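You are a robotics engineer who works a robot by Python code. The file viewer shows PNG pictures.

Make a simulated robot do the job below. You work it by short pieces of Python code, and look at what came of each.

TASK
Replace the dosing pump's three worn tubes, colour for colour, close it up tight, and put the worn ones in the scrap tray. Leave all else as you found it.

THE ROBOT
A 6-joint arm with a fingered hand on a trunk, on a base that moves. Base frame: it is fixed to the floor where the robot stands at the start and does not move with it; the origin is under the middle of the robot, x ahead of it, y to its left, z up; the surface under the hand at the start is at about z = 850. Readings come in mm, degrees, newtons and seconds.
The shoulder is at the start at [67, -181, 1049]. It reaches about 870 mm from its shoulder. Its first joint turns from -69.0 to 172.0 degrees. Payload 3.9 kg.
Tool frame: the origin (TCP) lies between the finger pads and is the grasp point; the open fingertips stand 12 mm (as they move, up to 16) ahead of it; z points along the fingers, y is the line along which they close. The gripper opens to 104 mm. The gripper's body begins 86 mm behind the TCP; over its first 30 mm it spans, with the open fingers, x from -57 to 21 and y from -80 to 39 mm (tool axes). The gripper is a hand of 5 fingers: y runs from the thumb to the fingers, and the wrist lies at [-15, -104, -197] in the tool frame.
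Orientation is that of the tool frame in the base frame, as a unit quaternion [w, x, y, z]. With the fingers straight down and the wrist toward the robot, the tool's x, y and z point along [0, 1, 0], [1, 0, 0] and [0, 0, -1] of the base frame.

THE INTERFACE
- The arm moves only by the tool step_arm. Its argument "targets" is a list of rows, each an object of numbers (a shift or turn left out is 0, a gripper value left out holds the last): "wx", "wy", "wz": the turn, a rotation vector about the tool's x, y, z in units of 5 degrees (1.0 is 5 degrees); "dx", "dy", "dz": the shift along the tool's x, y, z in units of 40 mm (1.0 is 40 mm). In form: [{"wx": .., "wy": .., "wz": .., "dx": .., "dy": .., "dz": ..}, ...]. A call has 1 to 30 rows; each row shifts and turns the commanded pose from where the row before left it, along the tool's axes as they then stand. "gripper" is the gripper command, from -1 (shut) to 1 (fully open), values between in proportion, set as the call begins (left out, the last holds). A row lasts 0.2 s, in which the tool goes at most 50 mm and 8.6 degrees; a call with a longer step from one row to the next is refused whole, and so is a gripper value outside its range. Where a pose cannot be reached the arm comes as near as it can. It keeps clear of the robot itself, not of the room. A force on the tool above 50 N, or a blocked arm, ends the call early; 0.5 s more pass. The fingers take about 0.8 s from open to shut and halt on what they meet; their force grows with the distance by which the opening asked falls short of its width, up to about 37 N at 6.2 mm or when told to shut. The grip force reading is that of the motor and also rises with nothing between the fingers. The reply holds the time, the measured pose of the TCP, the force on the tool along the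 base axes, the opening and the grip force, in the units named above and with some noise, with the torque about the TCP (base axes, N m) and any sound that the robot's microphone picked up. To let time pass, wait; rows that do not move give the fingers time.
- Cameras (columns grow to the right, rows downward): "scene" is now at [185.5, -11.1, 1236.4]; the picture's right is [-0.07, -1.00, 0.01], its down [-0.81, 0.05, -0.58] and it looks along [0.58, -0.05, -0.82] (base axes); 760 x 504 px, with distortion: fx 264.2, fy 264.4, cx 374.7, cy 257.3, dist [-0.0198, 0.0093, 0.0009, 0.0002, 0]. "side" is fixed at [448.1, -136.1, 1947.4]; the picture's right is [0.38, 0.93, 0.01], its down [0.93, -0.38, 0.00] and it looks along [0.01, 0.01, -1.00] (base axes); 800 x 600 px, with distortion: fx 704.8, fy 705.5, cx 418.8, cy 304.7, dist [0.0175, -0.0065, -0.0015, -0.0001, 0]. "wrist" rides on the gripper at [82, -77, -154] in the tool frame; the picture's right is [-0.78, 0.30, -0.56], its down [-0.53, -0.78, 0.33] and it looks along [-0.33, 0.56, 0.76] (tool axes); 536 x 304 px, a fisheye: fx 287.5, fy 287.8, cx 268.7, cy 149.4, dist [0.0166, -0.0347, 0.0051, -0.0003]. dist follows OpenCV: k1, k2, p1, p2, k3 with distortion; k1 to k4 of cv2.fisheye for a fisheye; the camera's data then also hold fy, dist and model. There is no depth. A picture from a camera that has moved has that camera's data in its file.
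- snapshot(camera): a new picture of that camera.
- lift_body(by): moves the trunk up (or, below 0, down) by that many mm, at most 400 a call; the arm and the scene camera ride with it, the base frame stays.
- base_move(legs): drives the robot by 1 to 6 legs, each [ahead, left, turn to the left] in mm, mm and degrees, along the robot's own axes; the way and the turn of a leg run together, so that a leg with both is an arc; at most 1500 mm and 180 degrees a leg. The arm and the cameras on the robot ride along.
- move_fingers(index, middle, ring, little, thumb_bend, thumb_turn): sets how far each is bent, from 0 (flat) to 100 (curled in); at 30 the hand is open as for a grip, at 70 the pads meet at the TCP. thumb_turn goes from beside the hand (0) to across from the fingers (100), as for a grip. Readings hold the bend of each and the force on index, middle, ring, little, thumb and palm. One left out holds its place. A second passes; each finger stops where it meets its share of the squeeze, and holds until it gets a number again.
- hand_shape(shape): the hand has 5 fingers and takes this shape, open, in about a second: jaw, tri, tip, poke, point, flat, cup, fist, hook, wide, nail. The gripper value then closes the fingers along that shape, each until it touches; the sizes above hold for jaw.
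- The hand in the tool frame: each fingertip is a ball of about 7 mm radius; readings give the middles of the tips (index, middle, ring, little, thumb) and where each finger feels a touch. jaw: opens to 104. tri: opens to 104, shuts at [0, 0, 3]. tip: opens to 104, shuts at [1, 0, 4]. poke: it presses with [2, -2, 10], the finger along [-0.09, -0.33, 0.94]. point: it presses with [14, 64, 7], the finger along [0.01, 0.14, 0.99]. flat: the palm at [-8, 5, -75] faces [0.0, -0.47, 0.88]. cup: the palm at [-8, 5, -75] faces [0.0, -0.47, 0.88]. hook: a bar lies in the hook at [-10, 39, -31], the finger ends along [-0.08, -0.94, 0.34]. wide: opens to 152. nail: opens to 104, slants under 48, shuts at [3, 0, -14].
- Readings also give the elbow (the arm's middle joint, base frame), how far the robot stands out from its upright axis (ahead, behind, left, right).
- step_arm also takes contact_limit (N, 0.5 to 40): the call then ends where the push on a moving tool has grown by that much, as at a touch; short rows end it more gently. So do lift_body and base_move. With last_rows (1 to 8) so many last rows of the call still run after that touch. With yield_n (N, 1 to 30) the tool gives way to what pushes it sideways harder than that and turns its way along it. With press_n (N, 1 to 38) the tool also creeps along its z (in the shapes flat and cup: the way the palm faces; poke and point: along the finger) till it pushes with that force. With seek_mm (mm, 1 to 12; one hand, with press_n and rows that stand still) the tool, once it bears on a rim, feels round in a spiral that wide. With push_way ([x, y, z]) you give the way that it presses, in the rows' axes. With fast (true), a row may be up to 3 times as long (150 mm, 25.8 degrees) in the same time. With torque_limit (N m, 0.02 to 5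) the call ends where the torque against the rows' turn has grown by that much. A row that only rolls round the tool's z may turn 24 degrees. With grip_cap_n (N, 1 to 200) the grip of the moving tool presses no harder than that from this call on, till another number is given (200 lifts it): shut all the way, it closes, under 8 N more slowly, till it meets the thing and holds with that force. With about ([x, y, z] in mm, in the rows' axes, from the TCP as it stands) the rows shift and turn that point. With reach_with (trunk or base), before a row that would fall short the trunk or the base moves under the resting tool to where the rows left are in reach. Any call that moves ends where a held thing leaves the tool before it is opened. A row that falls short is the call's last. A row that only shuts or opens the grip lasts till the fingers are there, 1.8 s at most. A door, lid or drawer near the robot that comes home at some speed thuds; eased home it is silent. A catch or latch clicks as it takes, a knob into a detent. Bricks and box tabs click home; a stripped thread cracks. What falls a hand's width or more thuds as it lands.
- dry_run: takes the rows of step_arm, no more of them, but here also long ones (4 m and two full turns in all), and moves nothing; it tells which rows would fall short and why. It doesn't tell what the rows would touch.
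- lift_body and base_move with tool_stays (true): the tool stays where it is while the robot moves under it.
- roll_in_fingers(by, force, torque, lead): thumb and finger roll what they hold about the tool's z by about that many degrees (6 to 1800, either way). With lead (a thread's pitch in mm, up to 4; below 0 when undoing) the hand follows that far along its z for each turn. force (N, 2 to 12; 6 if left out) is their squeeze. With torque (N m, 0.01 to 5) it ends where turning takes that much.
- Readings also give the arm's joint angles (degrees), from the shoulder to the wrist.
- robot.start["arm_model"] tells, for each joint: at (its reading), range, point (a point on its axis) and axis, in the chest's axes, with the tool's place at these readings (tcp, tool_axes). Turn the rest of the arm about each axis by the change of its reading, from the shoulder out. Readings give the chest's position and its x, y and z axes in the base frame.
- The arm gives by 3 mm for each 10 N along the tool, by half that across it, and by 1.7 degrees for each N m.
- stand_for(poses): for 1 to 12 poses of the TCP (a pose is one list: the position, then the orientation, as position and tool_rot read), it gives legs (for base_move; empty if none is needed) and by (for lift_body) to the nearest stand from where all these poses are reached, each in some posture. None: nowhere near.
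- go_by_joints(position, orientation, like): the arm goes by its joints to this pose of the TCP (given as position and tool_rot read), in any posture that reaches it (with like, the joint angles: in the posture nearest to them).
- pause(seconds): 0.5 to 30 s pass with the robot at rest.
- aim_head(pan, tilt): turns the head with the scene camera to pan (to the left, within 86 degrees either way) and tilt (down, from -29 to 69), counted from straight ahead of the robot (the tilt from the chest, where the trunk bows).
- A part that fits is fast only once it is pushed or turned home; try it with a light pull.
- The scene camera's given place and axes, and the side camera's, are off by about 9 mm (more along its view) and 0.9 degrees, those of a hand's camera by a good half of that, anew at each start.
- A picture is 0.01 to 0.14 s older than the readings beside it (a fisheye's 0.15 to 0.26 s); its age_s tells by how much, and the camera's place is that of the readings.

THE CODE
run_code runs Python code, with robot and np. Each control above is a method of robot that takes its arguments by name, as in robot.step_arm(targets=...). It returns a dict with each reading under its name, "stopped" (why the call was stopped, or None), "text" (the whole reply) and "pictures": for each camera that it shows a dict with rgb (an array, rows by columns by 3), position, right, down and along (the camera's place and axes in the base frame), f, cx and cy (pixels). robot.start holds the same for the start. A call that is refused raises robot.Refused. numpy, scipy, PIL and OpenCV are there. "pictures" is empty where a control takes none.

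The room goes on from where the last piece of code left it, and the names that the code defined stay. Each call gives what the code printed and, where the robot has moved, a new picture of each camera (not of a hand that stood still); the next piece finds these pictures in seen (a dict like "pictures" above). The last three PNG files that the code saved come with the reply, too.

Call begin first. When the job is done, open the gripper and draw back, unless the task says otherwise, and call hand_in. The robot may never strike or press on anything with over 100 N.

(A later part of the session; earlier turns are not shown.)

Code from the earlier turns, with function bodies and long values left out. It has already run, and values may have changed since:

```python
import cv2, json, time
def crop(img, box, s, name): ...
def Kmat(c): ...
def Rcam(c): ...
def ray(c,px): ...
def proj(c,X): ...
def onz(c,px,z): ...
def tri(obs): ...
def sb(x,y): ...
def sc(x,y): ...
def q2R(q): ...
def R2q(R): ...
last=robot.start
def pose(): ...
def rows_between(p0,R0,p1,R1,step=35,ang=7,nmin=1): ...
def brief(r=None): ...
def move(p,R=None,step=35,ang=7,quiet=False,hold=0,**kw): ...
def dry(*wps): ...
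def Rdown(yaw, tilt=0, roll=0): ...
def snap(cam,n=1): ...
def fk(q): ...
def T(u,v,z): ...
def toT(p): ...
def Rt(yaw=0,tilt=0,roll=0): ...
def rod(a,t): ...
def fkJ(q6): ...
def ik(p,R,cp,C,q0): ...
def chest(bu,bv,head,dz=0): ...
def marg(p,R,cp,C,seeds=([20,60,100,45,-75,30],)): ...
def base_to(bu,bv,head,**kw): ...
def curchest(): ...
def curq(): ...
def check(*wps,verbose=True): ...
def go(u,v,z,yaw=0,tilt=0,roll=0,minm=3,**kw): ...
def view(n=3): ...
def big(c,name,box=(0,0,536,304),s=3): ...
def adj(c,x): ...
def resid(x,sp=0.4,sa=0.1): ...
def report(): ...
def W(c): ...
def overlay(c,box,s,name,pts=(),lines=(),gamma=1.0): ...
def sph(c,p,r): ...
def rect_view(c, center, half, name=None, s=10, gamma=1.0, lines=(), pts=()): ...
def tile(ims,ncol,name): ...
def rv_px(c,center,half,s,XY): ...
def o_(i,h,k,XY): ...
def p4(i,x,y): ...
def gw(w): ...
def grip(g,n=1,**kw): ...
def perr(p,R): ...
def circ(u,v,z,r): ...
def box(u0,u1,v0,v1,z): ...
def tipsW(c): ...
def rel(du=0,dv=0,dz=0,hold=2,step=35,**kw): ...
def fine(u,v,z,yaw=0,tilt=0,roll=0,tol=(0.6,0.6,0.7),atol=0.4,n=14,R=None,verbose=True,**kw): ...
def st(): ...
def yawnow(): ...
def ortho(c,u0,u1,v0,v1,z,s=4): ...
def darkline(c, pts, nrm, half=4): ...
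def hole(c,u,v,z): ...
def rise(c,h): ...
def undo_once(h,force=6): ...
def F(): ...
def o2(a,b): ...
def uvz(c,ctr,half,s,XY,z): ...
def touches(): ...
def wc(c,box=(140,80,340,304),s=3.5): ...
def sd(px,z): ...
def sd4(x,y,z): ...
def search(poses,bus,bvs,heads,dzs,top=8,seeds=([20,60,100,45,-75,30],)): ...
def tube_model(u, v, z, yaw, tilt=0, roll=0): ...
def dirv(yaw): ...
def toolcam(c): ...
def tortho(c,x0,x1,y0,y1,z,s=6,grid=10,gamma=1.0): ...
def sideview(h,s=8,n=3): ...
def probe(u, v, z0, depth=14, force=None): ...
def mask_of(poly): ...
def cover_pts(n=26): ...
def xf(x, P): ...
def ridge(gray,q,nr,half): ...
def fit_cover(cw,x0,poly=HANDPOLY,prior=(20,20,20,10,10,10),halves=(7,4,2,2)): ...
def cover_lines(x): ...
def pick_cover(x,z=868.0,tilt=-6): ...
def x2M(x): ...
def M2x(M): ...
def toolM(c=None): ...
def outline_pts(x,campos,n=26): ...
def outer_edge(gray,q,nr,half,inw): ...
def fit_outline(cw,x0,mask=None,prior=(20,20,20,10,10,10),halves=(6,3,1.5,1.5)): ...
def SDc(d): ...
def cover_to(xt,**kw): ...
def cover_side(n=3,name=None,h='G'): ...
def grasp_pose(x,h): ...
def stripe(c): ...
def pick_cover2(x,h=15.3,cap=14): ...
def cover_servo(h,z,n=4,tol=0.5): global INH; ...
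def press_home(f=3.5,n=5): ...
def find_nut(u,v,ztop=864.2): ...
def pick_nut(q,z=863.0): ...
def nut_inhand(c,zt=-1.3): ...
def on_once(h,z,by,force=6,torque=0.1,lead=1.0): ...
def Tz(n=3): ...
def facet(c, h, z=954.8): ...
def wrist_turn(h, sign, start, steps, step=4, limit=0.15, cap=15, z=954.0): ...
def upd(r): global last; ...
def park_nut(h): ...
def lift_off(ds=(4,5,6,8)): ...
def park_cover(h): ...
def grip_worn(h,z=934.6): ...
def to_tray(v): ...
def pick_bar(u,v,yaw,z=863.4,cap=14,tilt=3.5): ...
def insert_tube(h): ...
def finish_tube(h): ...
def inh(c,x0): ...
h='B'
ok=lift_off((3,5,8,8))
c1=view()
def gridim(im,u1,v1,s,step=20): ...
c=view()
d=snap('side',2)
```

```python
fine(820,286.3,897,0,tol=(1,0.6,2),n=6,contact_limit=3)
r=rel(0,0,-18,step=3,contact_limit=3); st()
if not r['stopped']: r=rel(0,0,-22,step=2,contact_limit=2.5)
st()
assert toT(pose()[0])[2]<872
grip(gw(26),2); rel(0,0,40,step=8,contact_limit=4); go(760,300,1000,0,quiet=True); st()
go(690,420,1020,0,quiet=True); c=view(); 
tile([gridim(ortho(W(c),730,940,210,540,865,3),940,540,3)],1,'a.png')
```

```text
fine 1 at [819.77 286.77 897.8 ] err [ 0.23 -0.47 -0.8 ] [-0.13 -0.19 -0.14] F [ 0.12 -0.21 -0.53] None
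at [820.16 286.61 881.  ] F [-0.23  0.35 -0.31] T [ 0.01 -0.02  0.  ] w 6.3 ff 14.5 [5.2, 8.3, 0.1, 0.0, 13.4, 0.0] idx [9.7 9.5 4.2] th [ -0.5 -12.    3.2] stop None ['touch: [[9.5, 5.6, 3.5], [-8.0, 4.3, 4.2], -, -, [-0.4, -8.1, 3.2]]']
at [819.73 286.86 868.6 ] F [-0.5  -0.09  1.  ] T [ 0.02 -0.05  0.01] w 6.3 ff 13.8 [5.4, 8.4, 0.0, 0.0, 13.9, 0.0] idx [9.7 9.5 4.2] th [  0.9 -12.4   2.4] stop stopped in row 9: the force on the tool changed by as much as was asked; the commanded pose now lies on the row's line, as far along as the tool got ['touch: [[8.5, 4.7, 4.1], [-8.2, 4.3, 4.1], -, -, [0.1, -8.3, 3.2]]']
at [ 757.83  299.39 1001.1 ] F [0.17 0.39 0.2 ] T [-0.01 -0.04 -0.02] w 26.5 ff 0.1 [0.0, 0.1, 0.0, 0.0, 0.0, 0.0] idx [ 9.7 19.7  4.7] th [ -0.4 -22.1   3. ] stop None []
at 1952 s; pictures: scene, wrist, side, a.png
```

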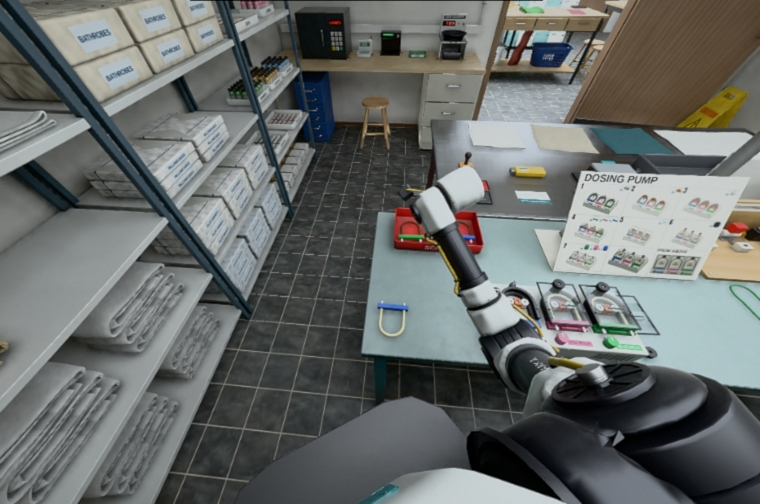

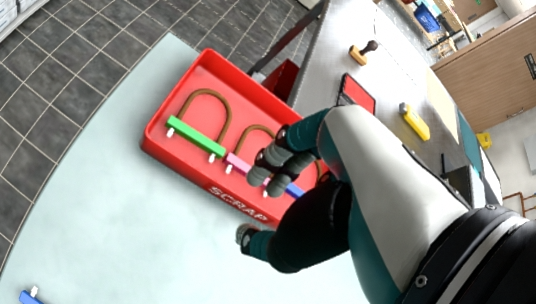

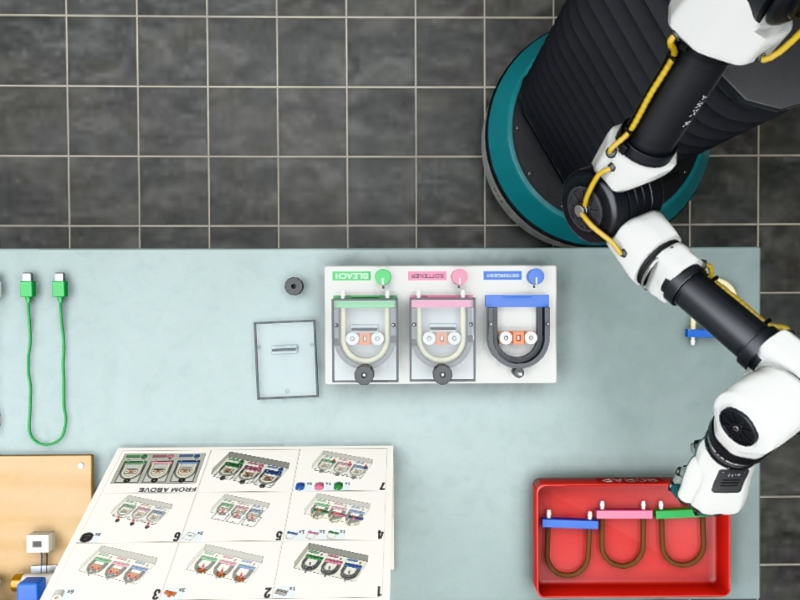

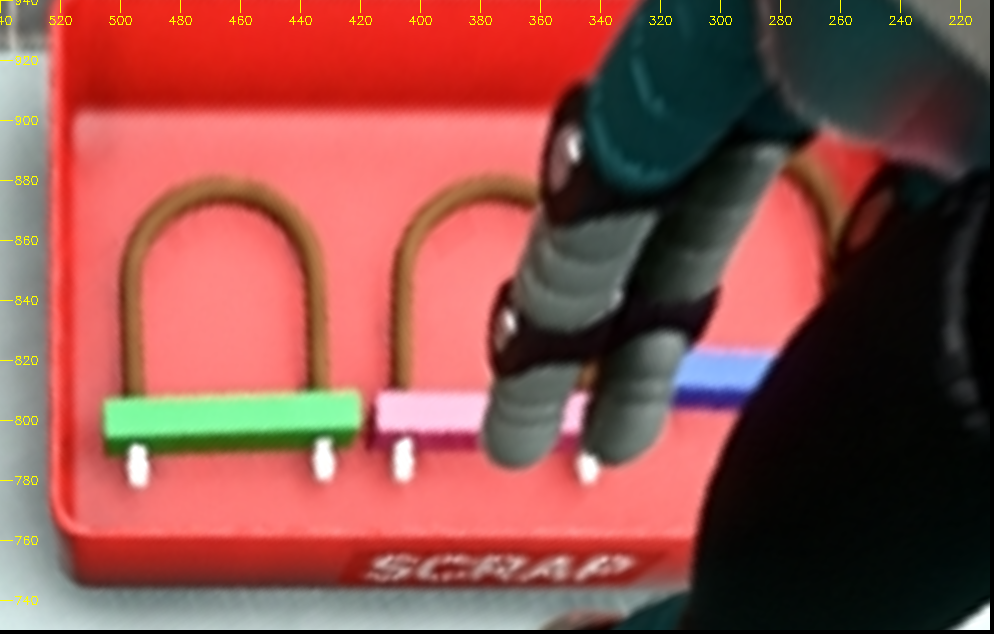

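```python
print(curchest()[0], last['robot x, y, heading'], chest(59.5,519,30,0)[0], last['trunk travel left (down, up)'],last['stands out'])
dz0=curchest()[0][2]-chest(59.5,519,30,0)[0][2]; print(dz0)
ps=[(T(527,512,863),Rt(-1.6)),(T(527,512,990),Rt(-1.6)),(T(570,440,990),Rt(-45)),(T(605,370,990),Rt(-92)),(T(605,370,862),Rt(-92))]
res=search(ps,[-60,-30,0,30],[700,760,820,860],[-10,0,10,20],[dz0],top=12)
```

```text
[ 229.5  450.2 1326.3] [249.6, 458.8, 8.0] [ 224.4   451.34 1260.6 ] [-429.0, 28.0] [541.0, 301.0, 284.0, 468.0]
65.70000000000027
(18.1, 30, 860, 10, np.float64(65.70000000000027), array([ -4.81,  36.12, 100.43,  23.56, -57.27,  21.16]), array([ 109.17,  490.7 , 1058.63]))
(17.0, 30, 760, 0, np.float64(65.70000000000027), array([ 10.03,   2.78,  97.13,   1.8 , -68.87,   2.03]), array([ 122.43,  561.36, 1004.79]))
(16.3, 0, 820, 10, np.float64(65.70000000000027), array([  3.61,  26.46,  96.65,  17.11, -62.5 ,  16.31]), array([ 110.9 ,  504.54, 1032.62]))
(15.0, 30, 820, 0, np.float64(65.70000000000027), array([  9.83,  13.24,  95.64,  11.8 , -67.05,   3.09]), array([ 120.  ,  561.64, 1013.04]))
(14.3, 0, 760, 10, np.float64(65.70000000000027), array([  5.93,  15.72,  98.37,   7.22, -66.75,  14.79]), array([ 114.42,  503.74, 1012.14]))
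(14.0, 30, 820, 10, np.float64(65.70000000000027), array([ -2.75,  28.66, 102.79,  17.04, -62.01,  20.02]), array([ 110.82,  487.83, 1035.71]))
(12.9, 30, 700, 0, np.float64(65.70000000000027), array([ 10.24,  -7.82,  96.58,  -8.24, -68.46,   0.71]), array([ 123.22,  562.43, 1007.52]))
(12.8, -30, 760, 20, np.float64(65.70000000000027), array([ -1.52,  30.3 ,  99.13,  13.11, -62.12,  29.82]), array([ 116.19,  441.41, 1040.65]))
(12.5, -30, 820, 20, np.float64(65.70000000000027), array([ -6.69,  41.39,  96.83,  22.24, -54.56,  32.58]), array([ 114.38,  445.7 , 1077.69]))
(11.0, 0, 700, 10, np.float64(65.70000000000027), array([  8.17,   4.77,  97.99,  -2.79, -68.65,  12.76]), array([ 117.07,  507.3 , 1003.17]))
(9.4, 30, 760, 10, np.float64(65.70000000000027), array([  0.38,  16.51, 104.46,   6.95, -67.3 ,  16.69]), array([ 114.9 ,  494.09, 1009.53]))
(8.6, -30, 700, 20, np.float64(65.70000000000027), array([  3.27,  18.79,  99.21,   3.54, -67.06,  26.37]), array([ 118.97,  446.54, 1015.21]))
at 1952 s; pictures: none, as the robot has not moved
```

```python
go(720,340,1020,15,quiet=True)
base_to(30,760,0); st(); print(yawnow(), last['joint angles'])
grip(gw(25))
go(560,470,960,0,quiet=True); go(550,480,925,0,quiet=True); a=view()
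go(580,500,915,0,quiet=True); b=view()
tile([gridim(ortho(W(k),430,560,455,570,863.5,6),560,570,6,10) for k in (a,b)],2,'a.png')
```

```text
base [ 34.61 760.55] 0.5 None
at [ 511.84  281.97 1016.2 ] F [ 0.3   0.34 -0.1 ] T [-0.05  0.04  0.02] w 26.5 ff 0.0 [0.1, 0.1, 0.1, 0.1, 0.1, 0.0] idx [ 9.7 19.7  4.7] th [ -0.4 -22.1   3. ] stop None []
-15.279607985765137 [7.5, 52.6, 0.0, 104.8, 38.1, -73.2, 28.0]
at 1963 s; pictures: scene, wrist, side, a.png
```

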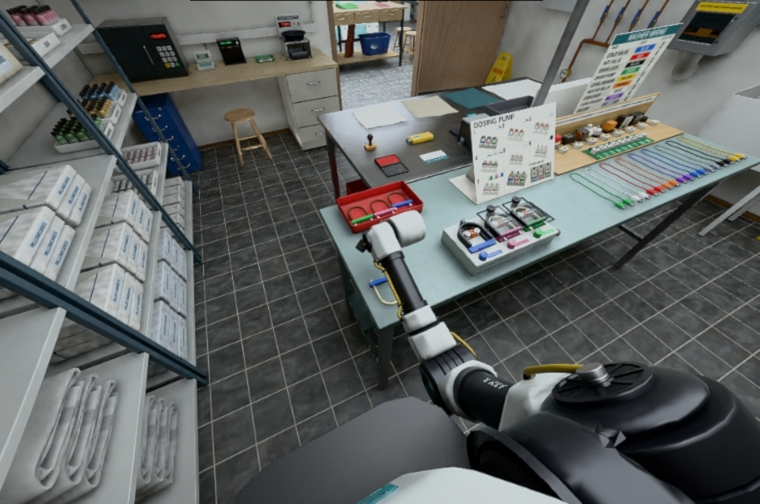

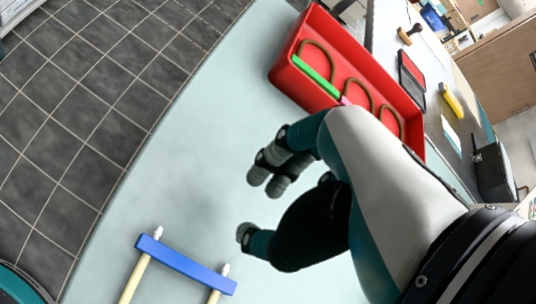

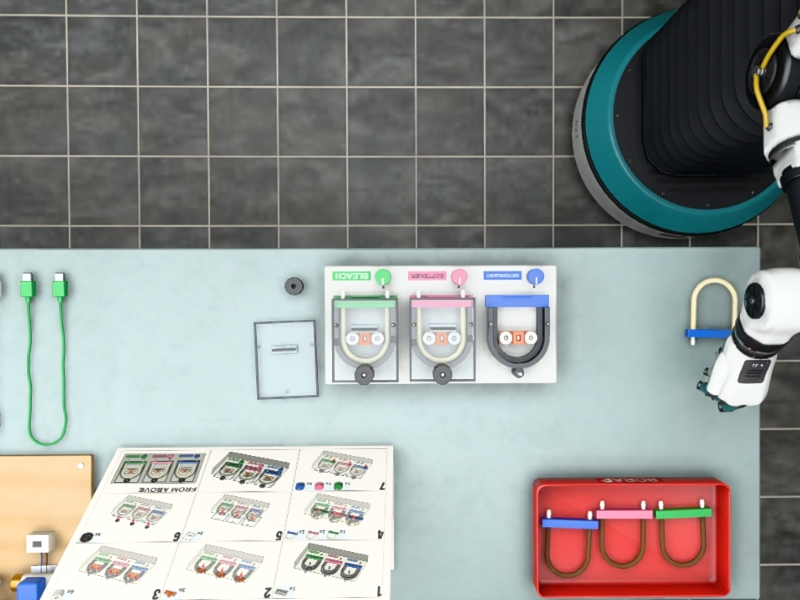

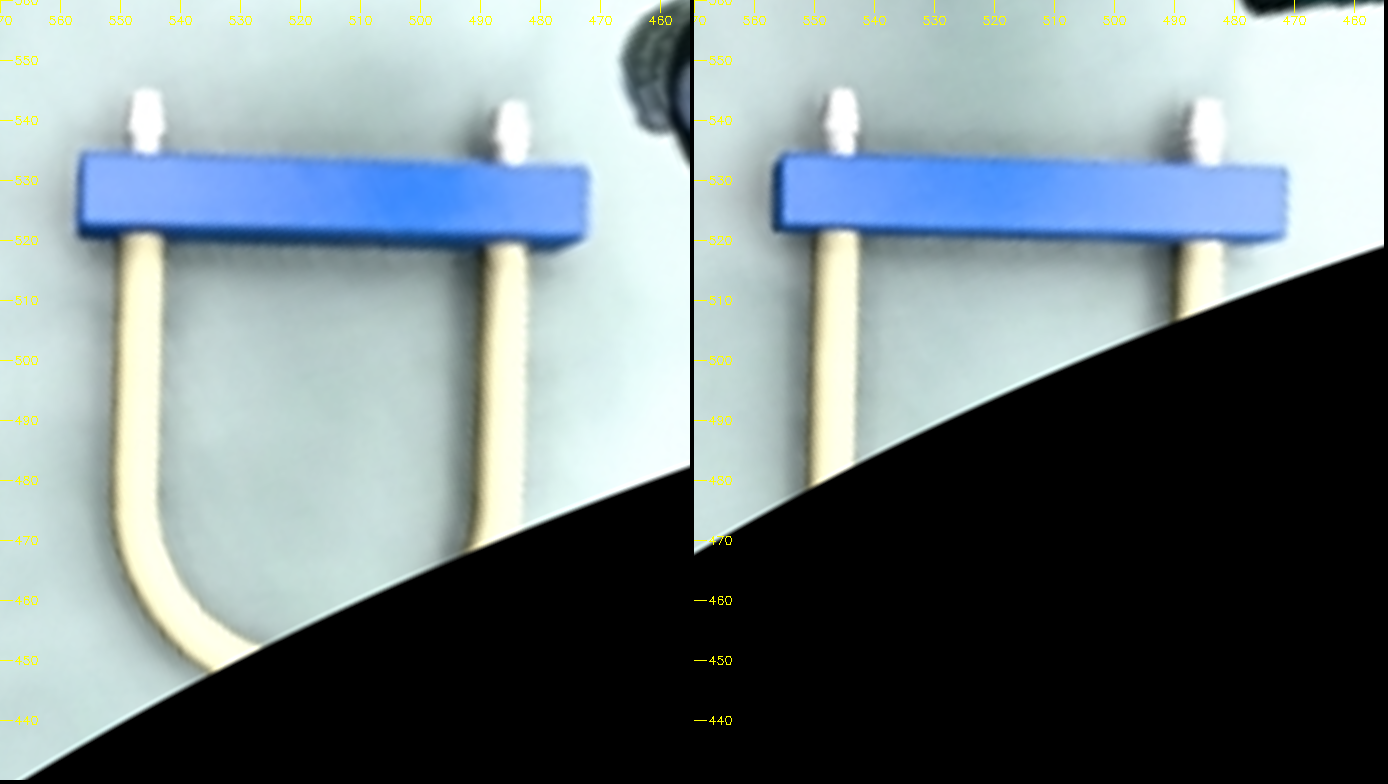

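```python
c=pick_bar(527.3,513.6,-1.6,z=862.6,tilt=0)
rel(0,0,15,step=4); st(); c1=view(); upd(robot.pause(seconds=2)); c2=view()
tile([tortho(k,-50,60,-95,30,0,s=5) for k in (c,c1,c2)],3,'a.png')
```

```text
fine 4 at [527.58 513.96 863.1 ] err [ 0.52 -0.38 -0.5 ] [-0.32 -0.06  0.07] F [ 0.22 -0.31 -0.2 ] None
at [527.58 513.96 863.1 ] F [ 0.22 -0.31 -0.2 ] T [0.03 0.01 0.01] w 25.3 ff 0.1 [0.0, 0.0, 0.1, 0.1, 0.0, 0.0] idx [ 9.7 19.7  4.7] th [ -0.5 -20.7   3.3] stop None []
at [527.44 513.79 862.9 ] F [-0.04 -0.05 -0.18] T [ 0.02 -0.01  0.01] w 7.3 ff 13.8 [6.5, 6.6, 0.0, 0.0, 13.0, 0.1] idx [ 7.4 10.3  4.2] th [  1.3 -12.1   2.6] stop None ['touch: [[7.4, 6.3, 3.7], [-9.1, 5.6, 3.8], -, -, [0.7, -6.6, 3.2]]']
['touch: [[7.4, 6.3, 3.7], [-9.1, 5.6, 3.8], -, -, [0.7, -6.6, 3.2]]'] [[7.4, 10.3, 4.2], [-9.2, 8.5, 4.6], [1.3, -12.1, 2.6]]
at [527.81 513.94 877.7 ] F [ 0.03 -0.29 -0.6 ] T [-0.02  0.02 -0.02] w 7.4 ff 14.1 [6.5, 6.5, 0.1, 0.0, 13.0, 0.0] idx [ 7.4 10.3  4.2] th [  1.3 -12.1   2.6] stop None ['touch: [[7.8, 5.3, 4.6], [-9.2, 4.0, 3.9], -, -, [0.8, -7.0, 3.7]]']
at 1977 s; pictures: scene, wrist, side, a.png
```

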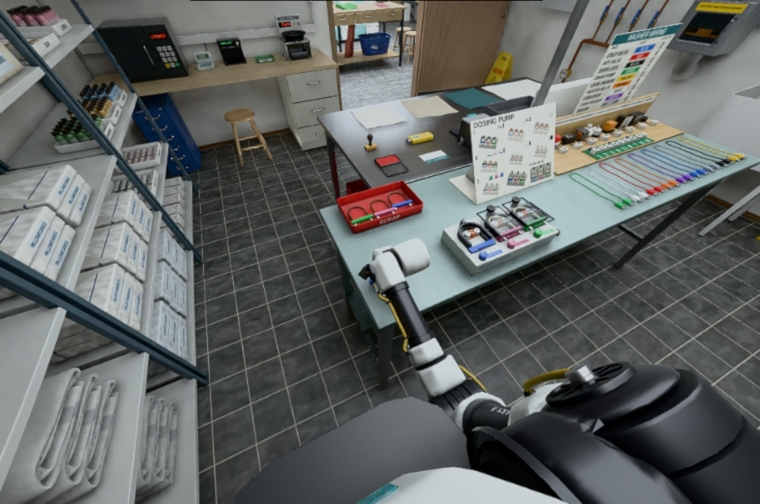

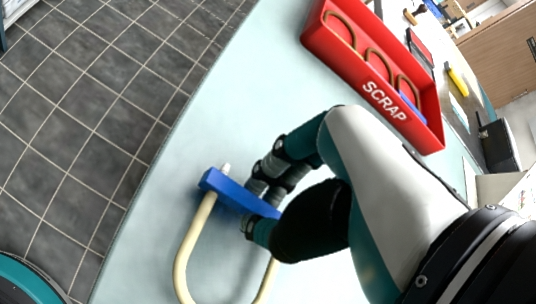

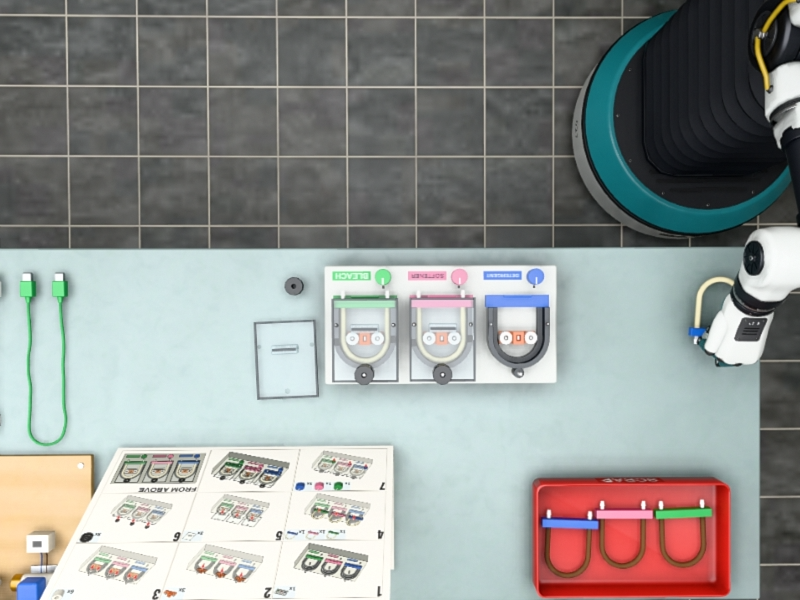

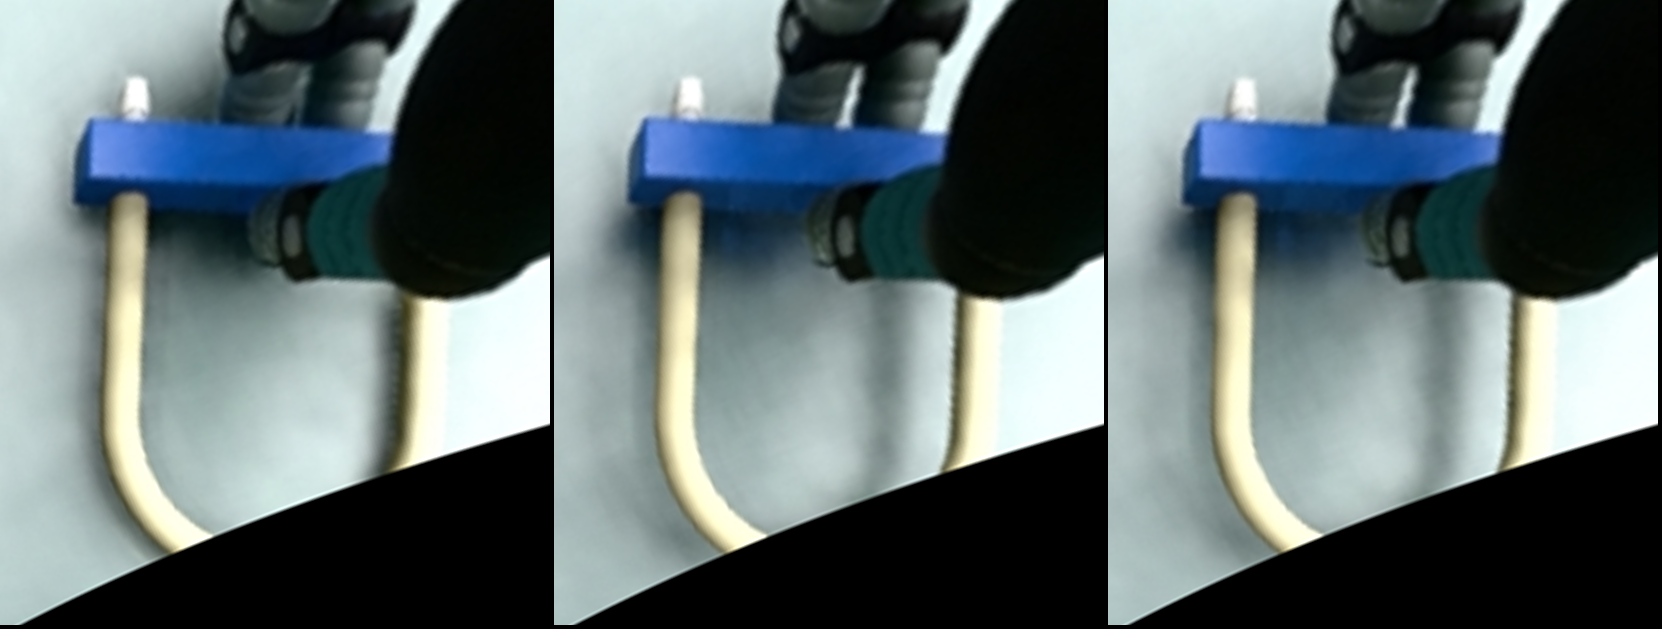

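```python
go(540,495,905,-10,quiet=True,step=15); go(570,440,905,-45,quiet=True,step=15,ang=4); go(605,370,900,-90,quiet=True,step=15,ang=4); st()
fine(605,370,874,-90,tol=(2,2,1.5),n=3,contact_limit=3)
r=rel(0,0,-16,step=1.5,contact_limit=2.5); st(); assert r['stopped']
grip(gw(26),2); rel(0,0,40,step=8,contact_limit=4); go(605,370,990,-90,quiet=True); go(560,400,1020,0,quiet=True)
base_to(-20,340,45); st(); print(yawnow())
```

```text
at [603.25 369.38 899.7 ] F [ 0.59  0.13 -0.4 ] T [ 0.05  0.02 -0.01] w 6.3 ff 14.0 [6.3, 7.0, 0.2, 0.0, 13.5, 0.0] idx [8.  9.8 4.5] th [ -0.1 -12.    3.8] stop None ['touch: [[9.1, 5.5, 3.4], [-10.0, 4.9, 3.8], -, -, [0.8, -7.5, 3.2]]']
fine 1 at [606.22 370.58 872.6 ] err [-1.22 -0.58  1.4 ] [-0.11 -0.02 -0.21] F [ 0.17  0.   -0.35] None
at [607.04 370.15 862.1 ] F [0.22 1.06 0.5 ] T [0.01 0.02 0.02] w 6.9 ff 13.9 [7.3, 6.4, 0.0, 0.0, 14.0, 0.1] idx [ 8.3 10.3  3.7] th [  0.8 -12.4   3.1] stop stopped in row 10: the force on the tool changed by as much as was asked; the commanded pose now lies on the row's line, as far along as the tool got ['touch: [[9.3, 5.9, 4.4], [-9.4, 4.8, 3.8], -, -, [0.2, -6.9, 2.6]]']
base [-20.87 347.16] 44.1 None
at [ 605.35  451.76 1020.2 ] F [ 0.37  0.15 -0.7 ] T [0.01 0.01 0.03] w 24.8 ff 0.1 [0.1, 0.0, 0.1, 0.1, 0.1, 0.1] idx [ 8.9 19.7  4.2] th [ -0.3 -21.4   2.7] stop None []
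43.762118833149536
at 2000 s; pictures: scene, wrist, side
```

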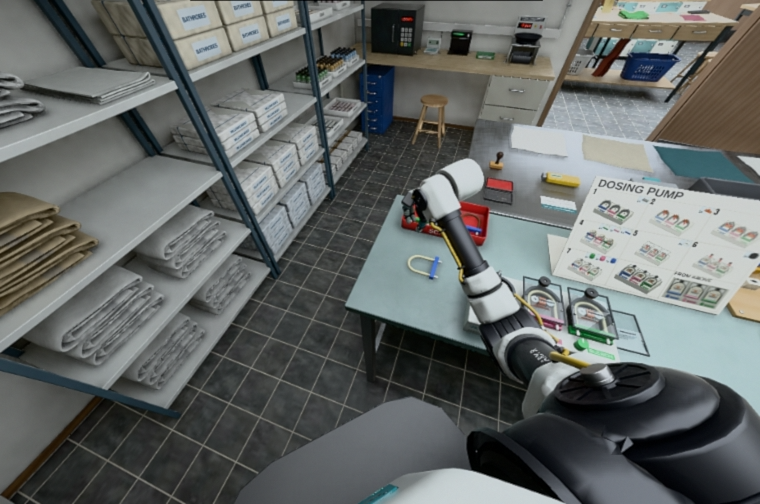

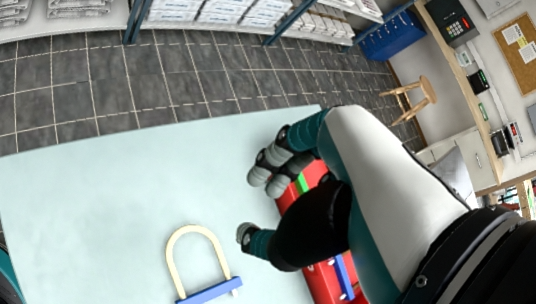

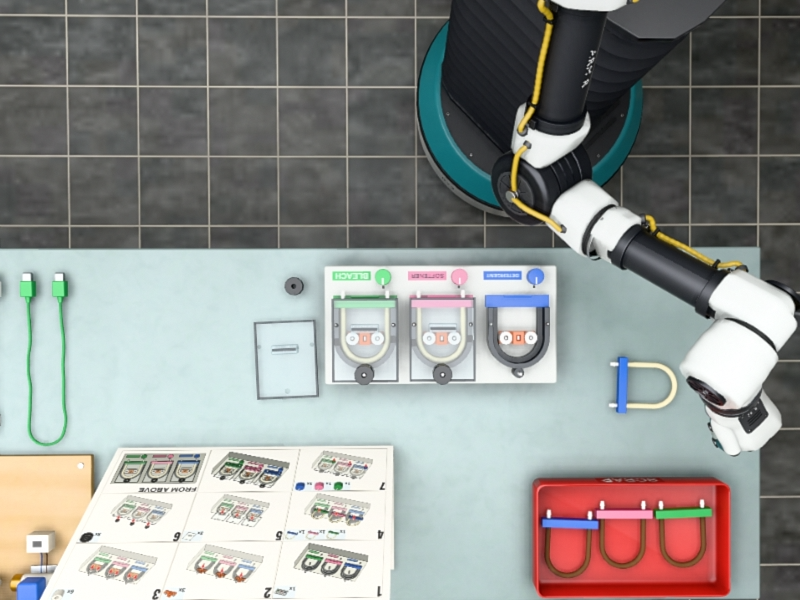

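```python
go(625,400,985,85,quiet=True); go(640,385,925,90,quiet=True); a=view()
go(625,415,915,90,quiet=True); b=view(); print(last['joint angles'])
tile([gridim(ortho(W(k),550,665,340,465,863.5,6),665,465,6,10) for k in (a,b)],2,'a.png')
```

```text
[25.1, 35.5, 0.0, 77.0, 62.0, -81.6, -52.1]
at 2005 s; pictures: scene, wrist, side, a.png
```

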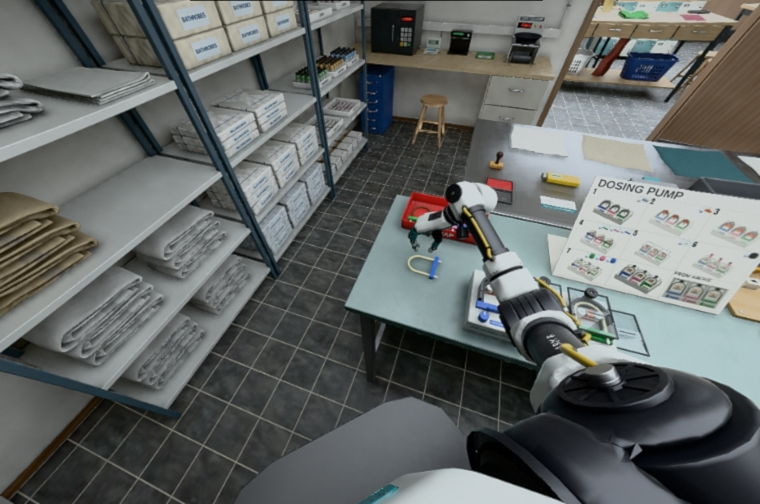

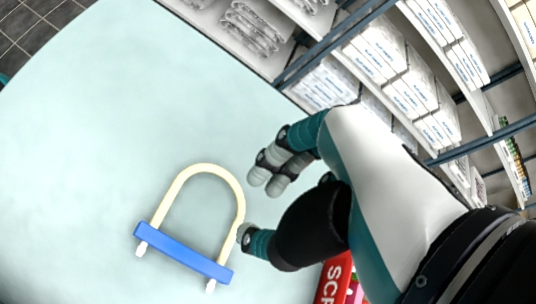

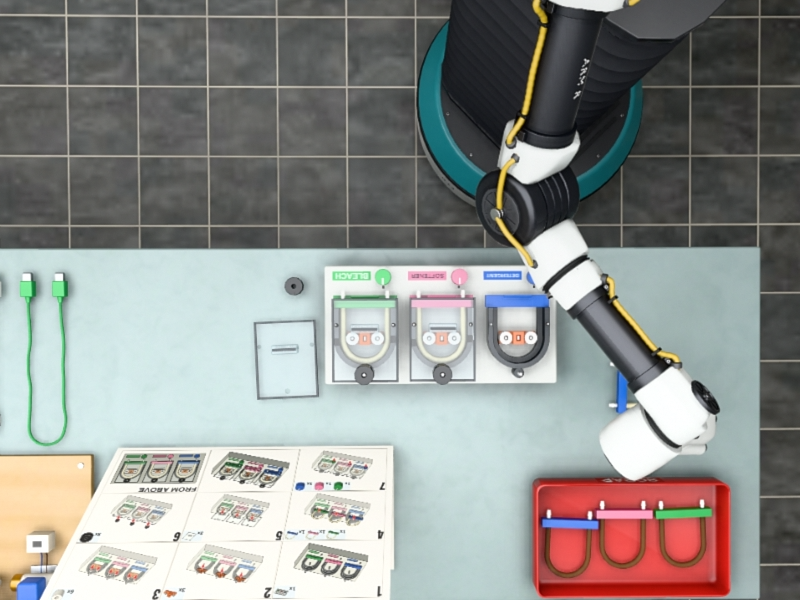

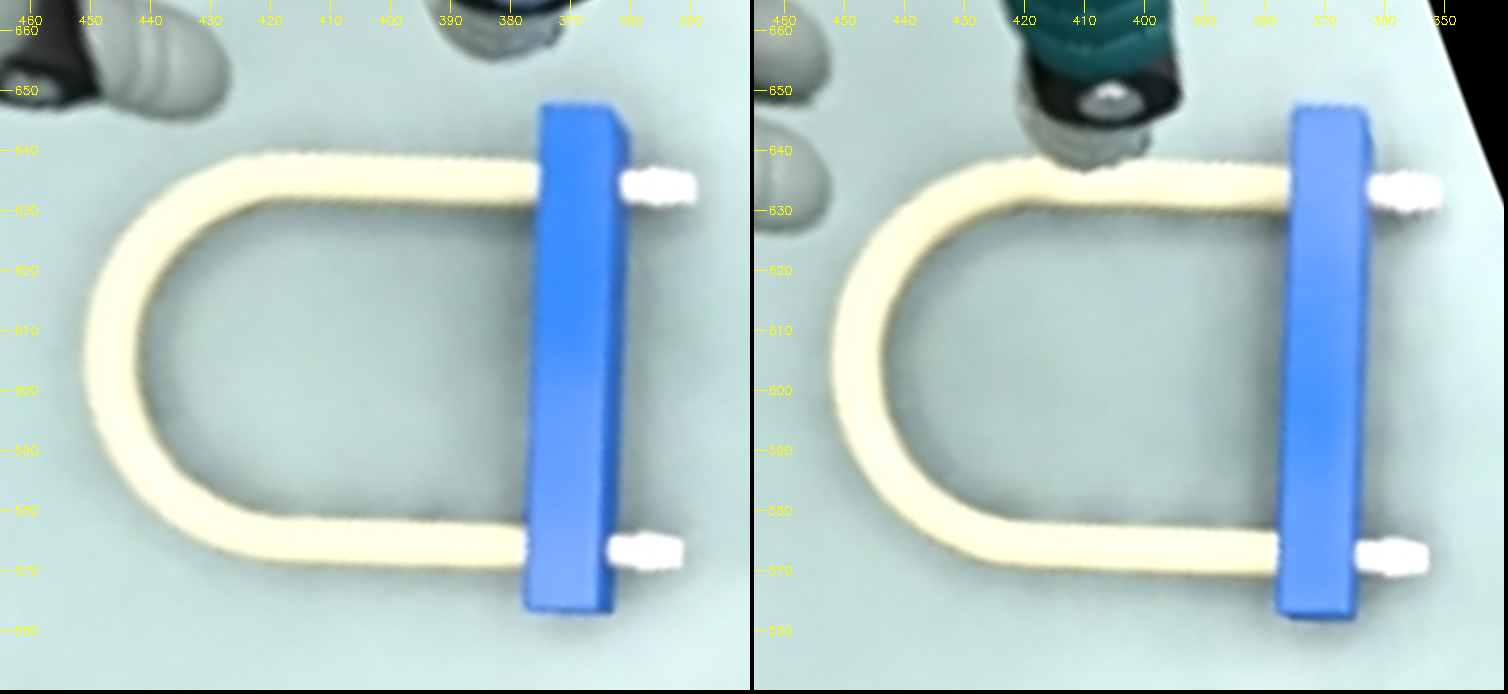

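```python
c=pick_bar(605.2,370.3,88.3,z=862.2)
rel(0,0,15,step=4); st(); c1=view(); upd(robot.pause(seconds=2)); c2=view()
tile([tortho(k,-30,60,-30,100,0,s=5) for k in (c,c1,c2)],3,'a.png')
```

```text
t 2012.4 p [699.8, 117.9, 864.4] F [0.8, -0.6, 1.3] T [0.04, -0.01, 0.0] w 23.4 ff 0.0 [1.8, 0.0, 0.0, 0.0, 0.0, 0.0] stop: stopped in row 3: the force on the tool changed by as much as was asked; the commanded pose now lies on the row's line, as far along as the tool got
fine 3 at [604.68 371.46 864.4 ] err [ 0.55 -0.37 -2.2 ] [-0.33 -0.03 -0.02] F [1.01 0.66 4.19] stopped in row 3: the force on the tool changed by as much as was asked; the commanded pose now lies on the row's line, as far along as the tool got
at [604.68 371.46 864.4 ] F [1.01 0.66 4.19] T [0.04 0.01 0.  ] w 23.4 ff 0.0 [1.8, 0.0, 0.0, 0.0, 0.0, 0.0] idx [ 9.4 19.5  4.7] th [ -0.3 -21.4   2.7] stop stopped in row 3: the force on the tool changed by as much as was asked; the commanded pose now lies on the row's line, as far along as the tool got ['touch: [[8.7, 20.9, 12.4], -, -, -, -]']
at [605.22 371.47 863.9 ] F [-0.44  0.12  0.42] T [ 0.07 -0.01 -0.03] w 7.1 ff 13.4 [6.8, 6.7, 0.0, 0.1, 13.6, 0.0] idx [9.4 9.8 4.3] th [  0.2 -11.6   3.2] stop None ['touch: [[9.8, 4.9, 3.7], [-8.7, 5.3, 3.4], -, -, [0.0, -7.2, 2.5]]']
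['touch: [[9.8, 4.9, 3.7], [-8.7, 5.3, 3.4], -, -, [0.0, -7.2, 2.5]]'] [[9.4, 9.8, 4.3], [-9.0, 10.0, 3.9], [0.2, -11.6, 3.2]]
at [604.97 372.34 878.1 ] F [ 0.07  0.09 -0.5 ] T [0.01 0.02 0.  ] w 7.4 ff 14.0 [7.1, 6.7, 0.0, 0.0, 13.8, 0.1] idx [9.4 9.8 4.3] th [  0.2 -11.6   3.2] stop None ['touch: [[9.5, 5.3, 4.4], [-8.9, 4.6, 4.0], -, -, [-0.2, -7.3, 3.5]]']
at 2020 s; pictures: scene, wrist, side, a.png
```

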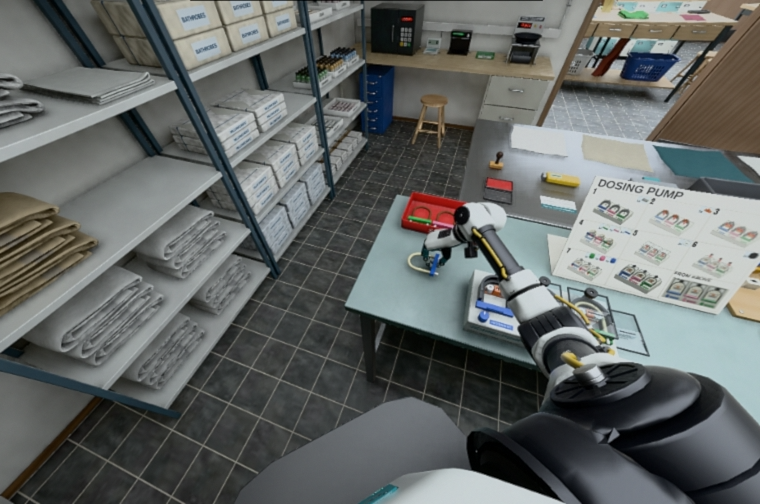

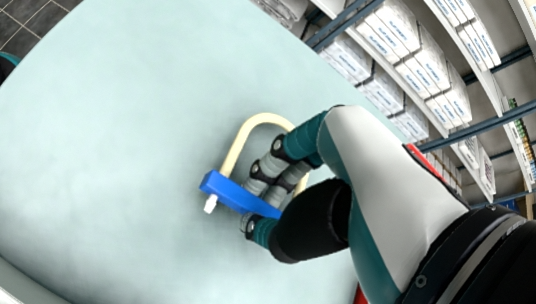

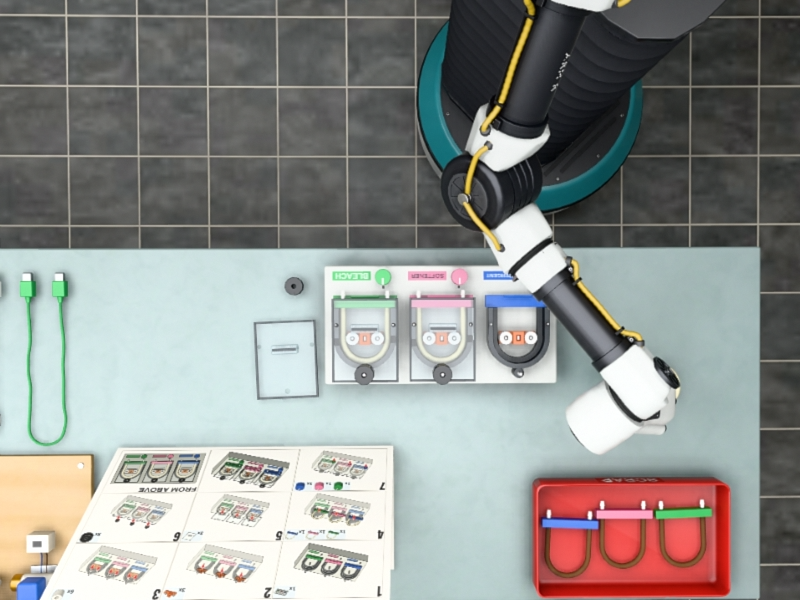

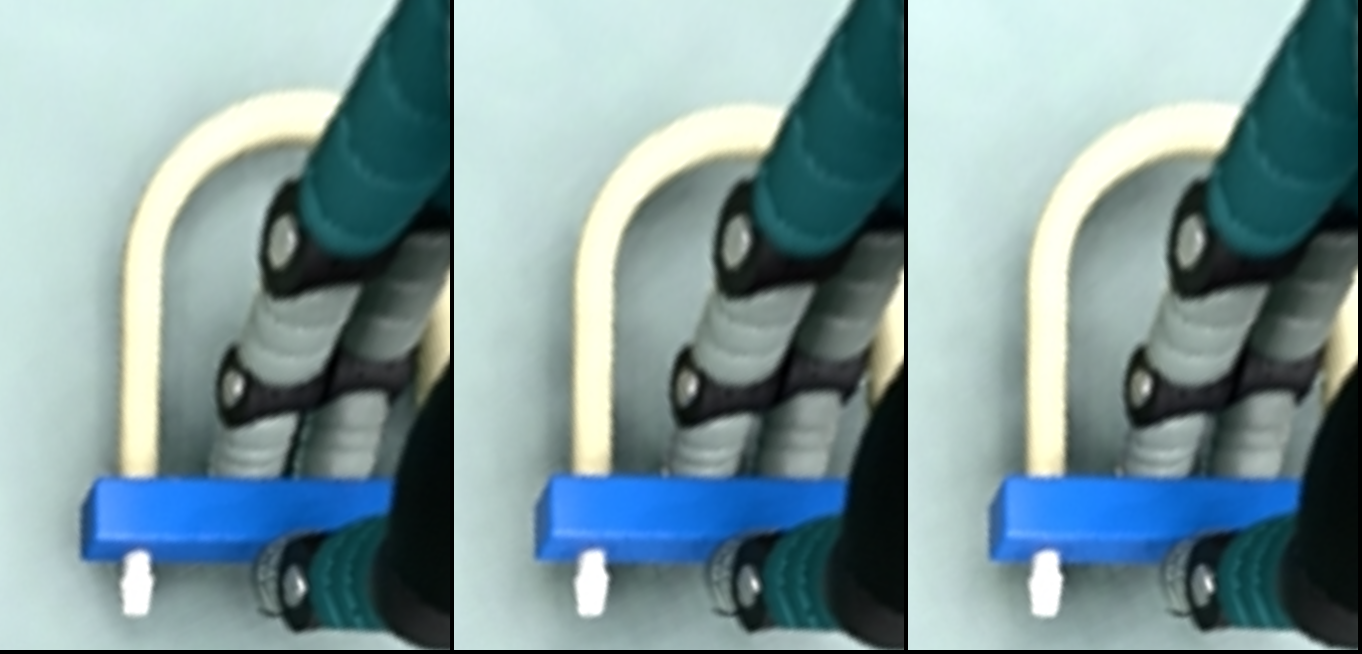

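```python
go(605,371.5,872,88.3,1.5,quiet=True,step=5)
r=rel(0,0,-13,step=1.2,contact_limit=2.5); st()
grip(gw(20),2); st(); c0=view()
p=toT(pose()[0])
fine(p[0],p[1],862.0,88.3,1.5,contact_limit=3.5,tol=(0.7,0.7,0.5),n=8); st()
grip(-1,5,grip_cap_n=6); grip(-1,3,grip_cap_n=14); st(); c=view()
rel(0,0,15,step=4); st(); c1=view()
for k in range(2): rel(0,0,10,step=7); rel(-8,0,0,step=8); rel(8,0,-10,step=8)
c2=view(); st()
tile([tortho(k,-30,60,-30,100,0,s=5) for k in (c,c1,c2)],3,'a.png')
```

```text
at [605.04 369.24 862.8 ] F [-0.19  1.    0.4 ] T [-0.01  0.03 -0.01] w 6.6 ff 14.3 [6.5, 7.1, 0.1, 0.1, 13.5, 0.0] idx [9.4 9.8 4.3] th [  0.2 -11.6   3.2] stop stopped in row 10: the force on the tool changed by as much as was asked; the commanded pose now lies on the row's line, as far along as the tool got ['touch: [[9.0, 4.9, 3.8], [-8.7, 5.7, 3.4], -, -, [-0.2, -6.4, 3.0]]']
at [604.91 369.29 862.8 ] F [0.11 0.09 0.02] T [ 0.   -0.03  0.01] w 20.2 ff 0.1 [0.1, 0.0, 0.0, 0.0, 0.0, 0.0] idx [ 9.2 17.4  4. ] th [  0.6 -19.1   2.4] stop None []
fine 5 at [605.28 369.44 861.8 ] err [-0.37 -0.15  0.2 ] [0.01 0.08 0.2 ] F [0.7  0.39 3.11] None
at [605.28 369.44 861.8 ] F [0.7  0.39 3.11] T [ 0.05  0.04 -0.04] w 20.7 ff 0.0 [3.2, 0.2, 0.0, 0.1, 0.1, 0.0] idx [ 8.6 16.4  3.9] th [  0.6 -19.1   2.4] stop None ['touch: [[7.6, 17.3, 12.9], -, -, -, -]']
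at [605.2  369.63 861.9 ] F [-0.14  1.1   3.85] T [ 0.05 -0.01  0.01] w 9.4 ff 13.6 [10.1, 5.7, 0.1, 0.0, 12.3, 0.1] idx [ 8.7 10.3  4.5] th [ -0.8 -12.6   3.4] stop None ['touch: [[8.3, 7.8, 6.7], [-9.4, 6.0, 2.6], -, -, [0.1, -7.3, 2.3]]']
at [606.21 369.82 875.9 ] F [-0.18  0.21 -0.05] T [0.03 0.   0.03] w 9.3 ff 13.9 [7.0, 5.5, 0.0, 0.0, 12.6, 0.0] idx [ 8.7 10.3  4.5] th [ -0.8 -12.6   3.4] stop None ['touch: [[9.1, 5.3, 4.3], [-8.5, 6.7, 3.0], -, -, [-0.5, -6.8, 3.6]]']
at [605.7  370.26 875.6 ] F [-0.56  0.15 -0.23] T [0.01 0.04 0.  ] w 8.5 ff 14.2 [6.9, 5.7, 0.1, 0.0, 12.6, 0.0] idx [10.1  9.3  4.7] th [ -0.8 -11.9   3.2] stop None ['touch: [[8.9, 4.6, 4.2], [-9.2, 6.6, 4.6], -, -, [-0.7, -6.7, 3.0]]']
at 2040 s; pictures: scene, wrist, side, a.png
```

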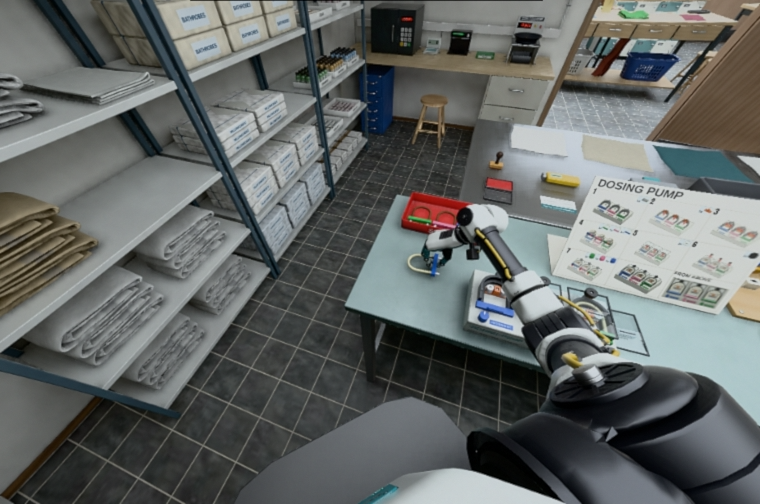

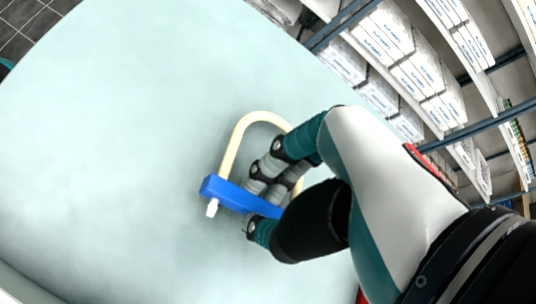

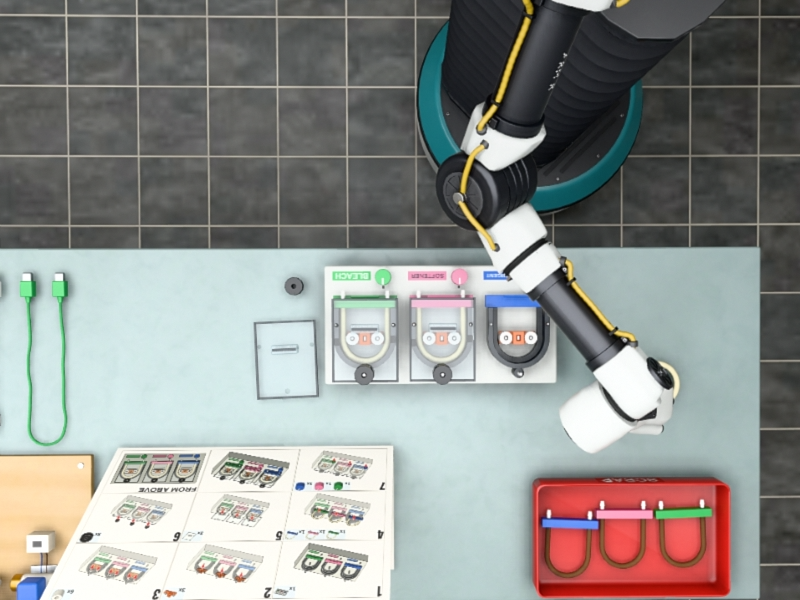

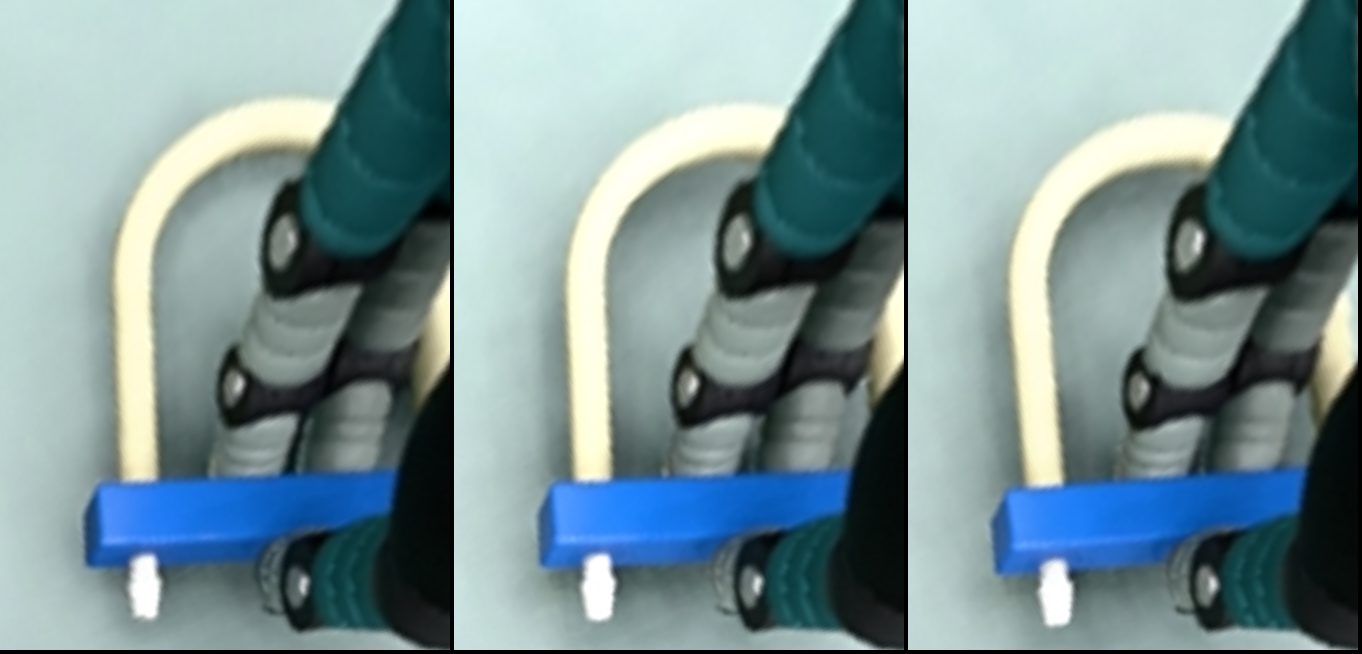

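```python
ims=[tortho(c2,-30,60,-30,100,0,s=5)]
for j in range(2):
    for k in range(2): rel(0,0,14,step=10); rel(-15,0,0,step=15); rel(15,0,-14,step=15)
    c3=view(); st(); ims.append(tortho(c3,-30,60,-30,100,0,s=5))
tile(ims,3,'a.png')
```

```text
at [606.78 370.8  875.3 ] F [-0.03 -0.01 -0.39] T [-0.03  0.01 -0.03] w 8.4 ff 14.2 [7.2, 5.6, 0.0, 0.0, 12.8, 0.0] idx [9.8 9.7 3.9] th [ -0.5 -11.7   3.8] stop None ['touch: [[9.2, 4.4, 4.0], [-8.4, 5.5, 3.8], -, -, [-0.1, -7.5, 3.5]]']
at [606.47 368.63 876.5 ] F [-0.35 -0.   -0.51] T [-0.05  0.02  0.01] w 7.7 ff 13.9 [6.3, 6.3, 0.0, 0.1, 12.6, 0.0] idx [ 8.  10.3  3.9] th [ -0.7 -12.5   2.9] stop None ['touch: [[7.9, 5.0, 4.1], [-9.5, 6.2, 2.5], -, -, [0.3, -8.1, 2.1]]']
at 2052 s; pictures: scene, wrist, side, a.png
```

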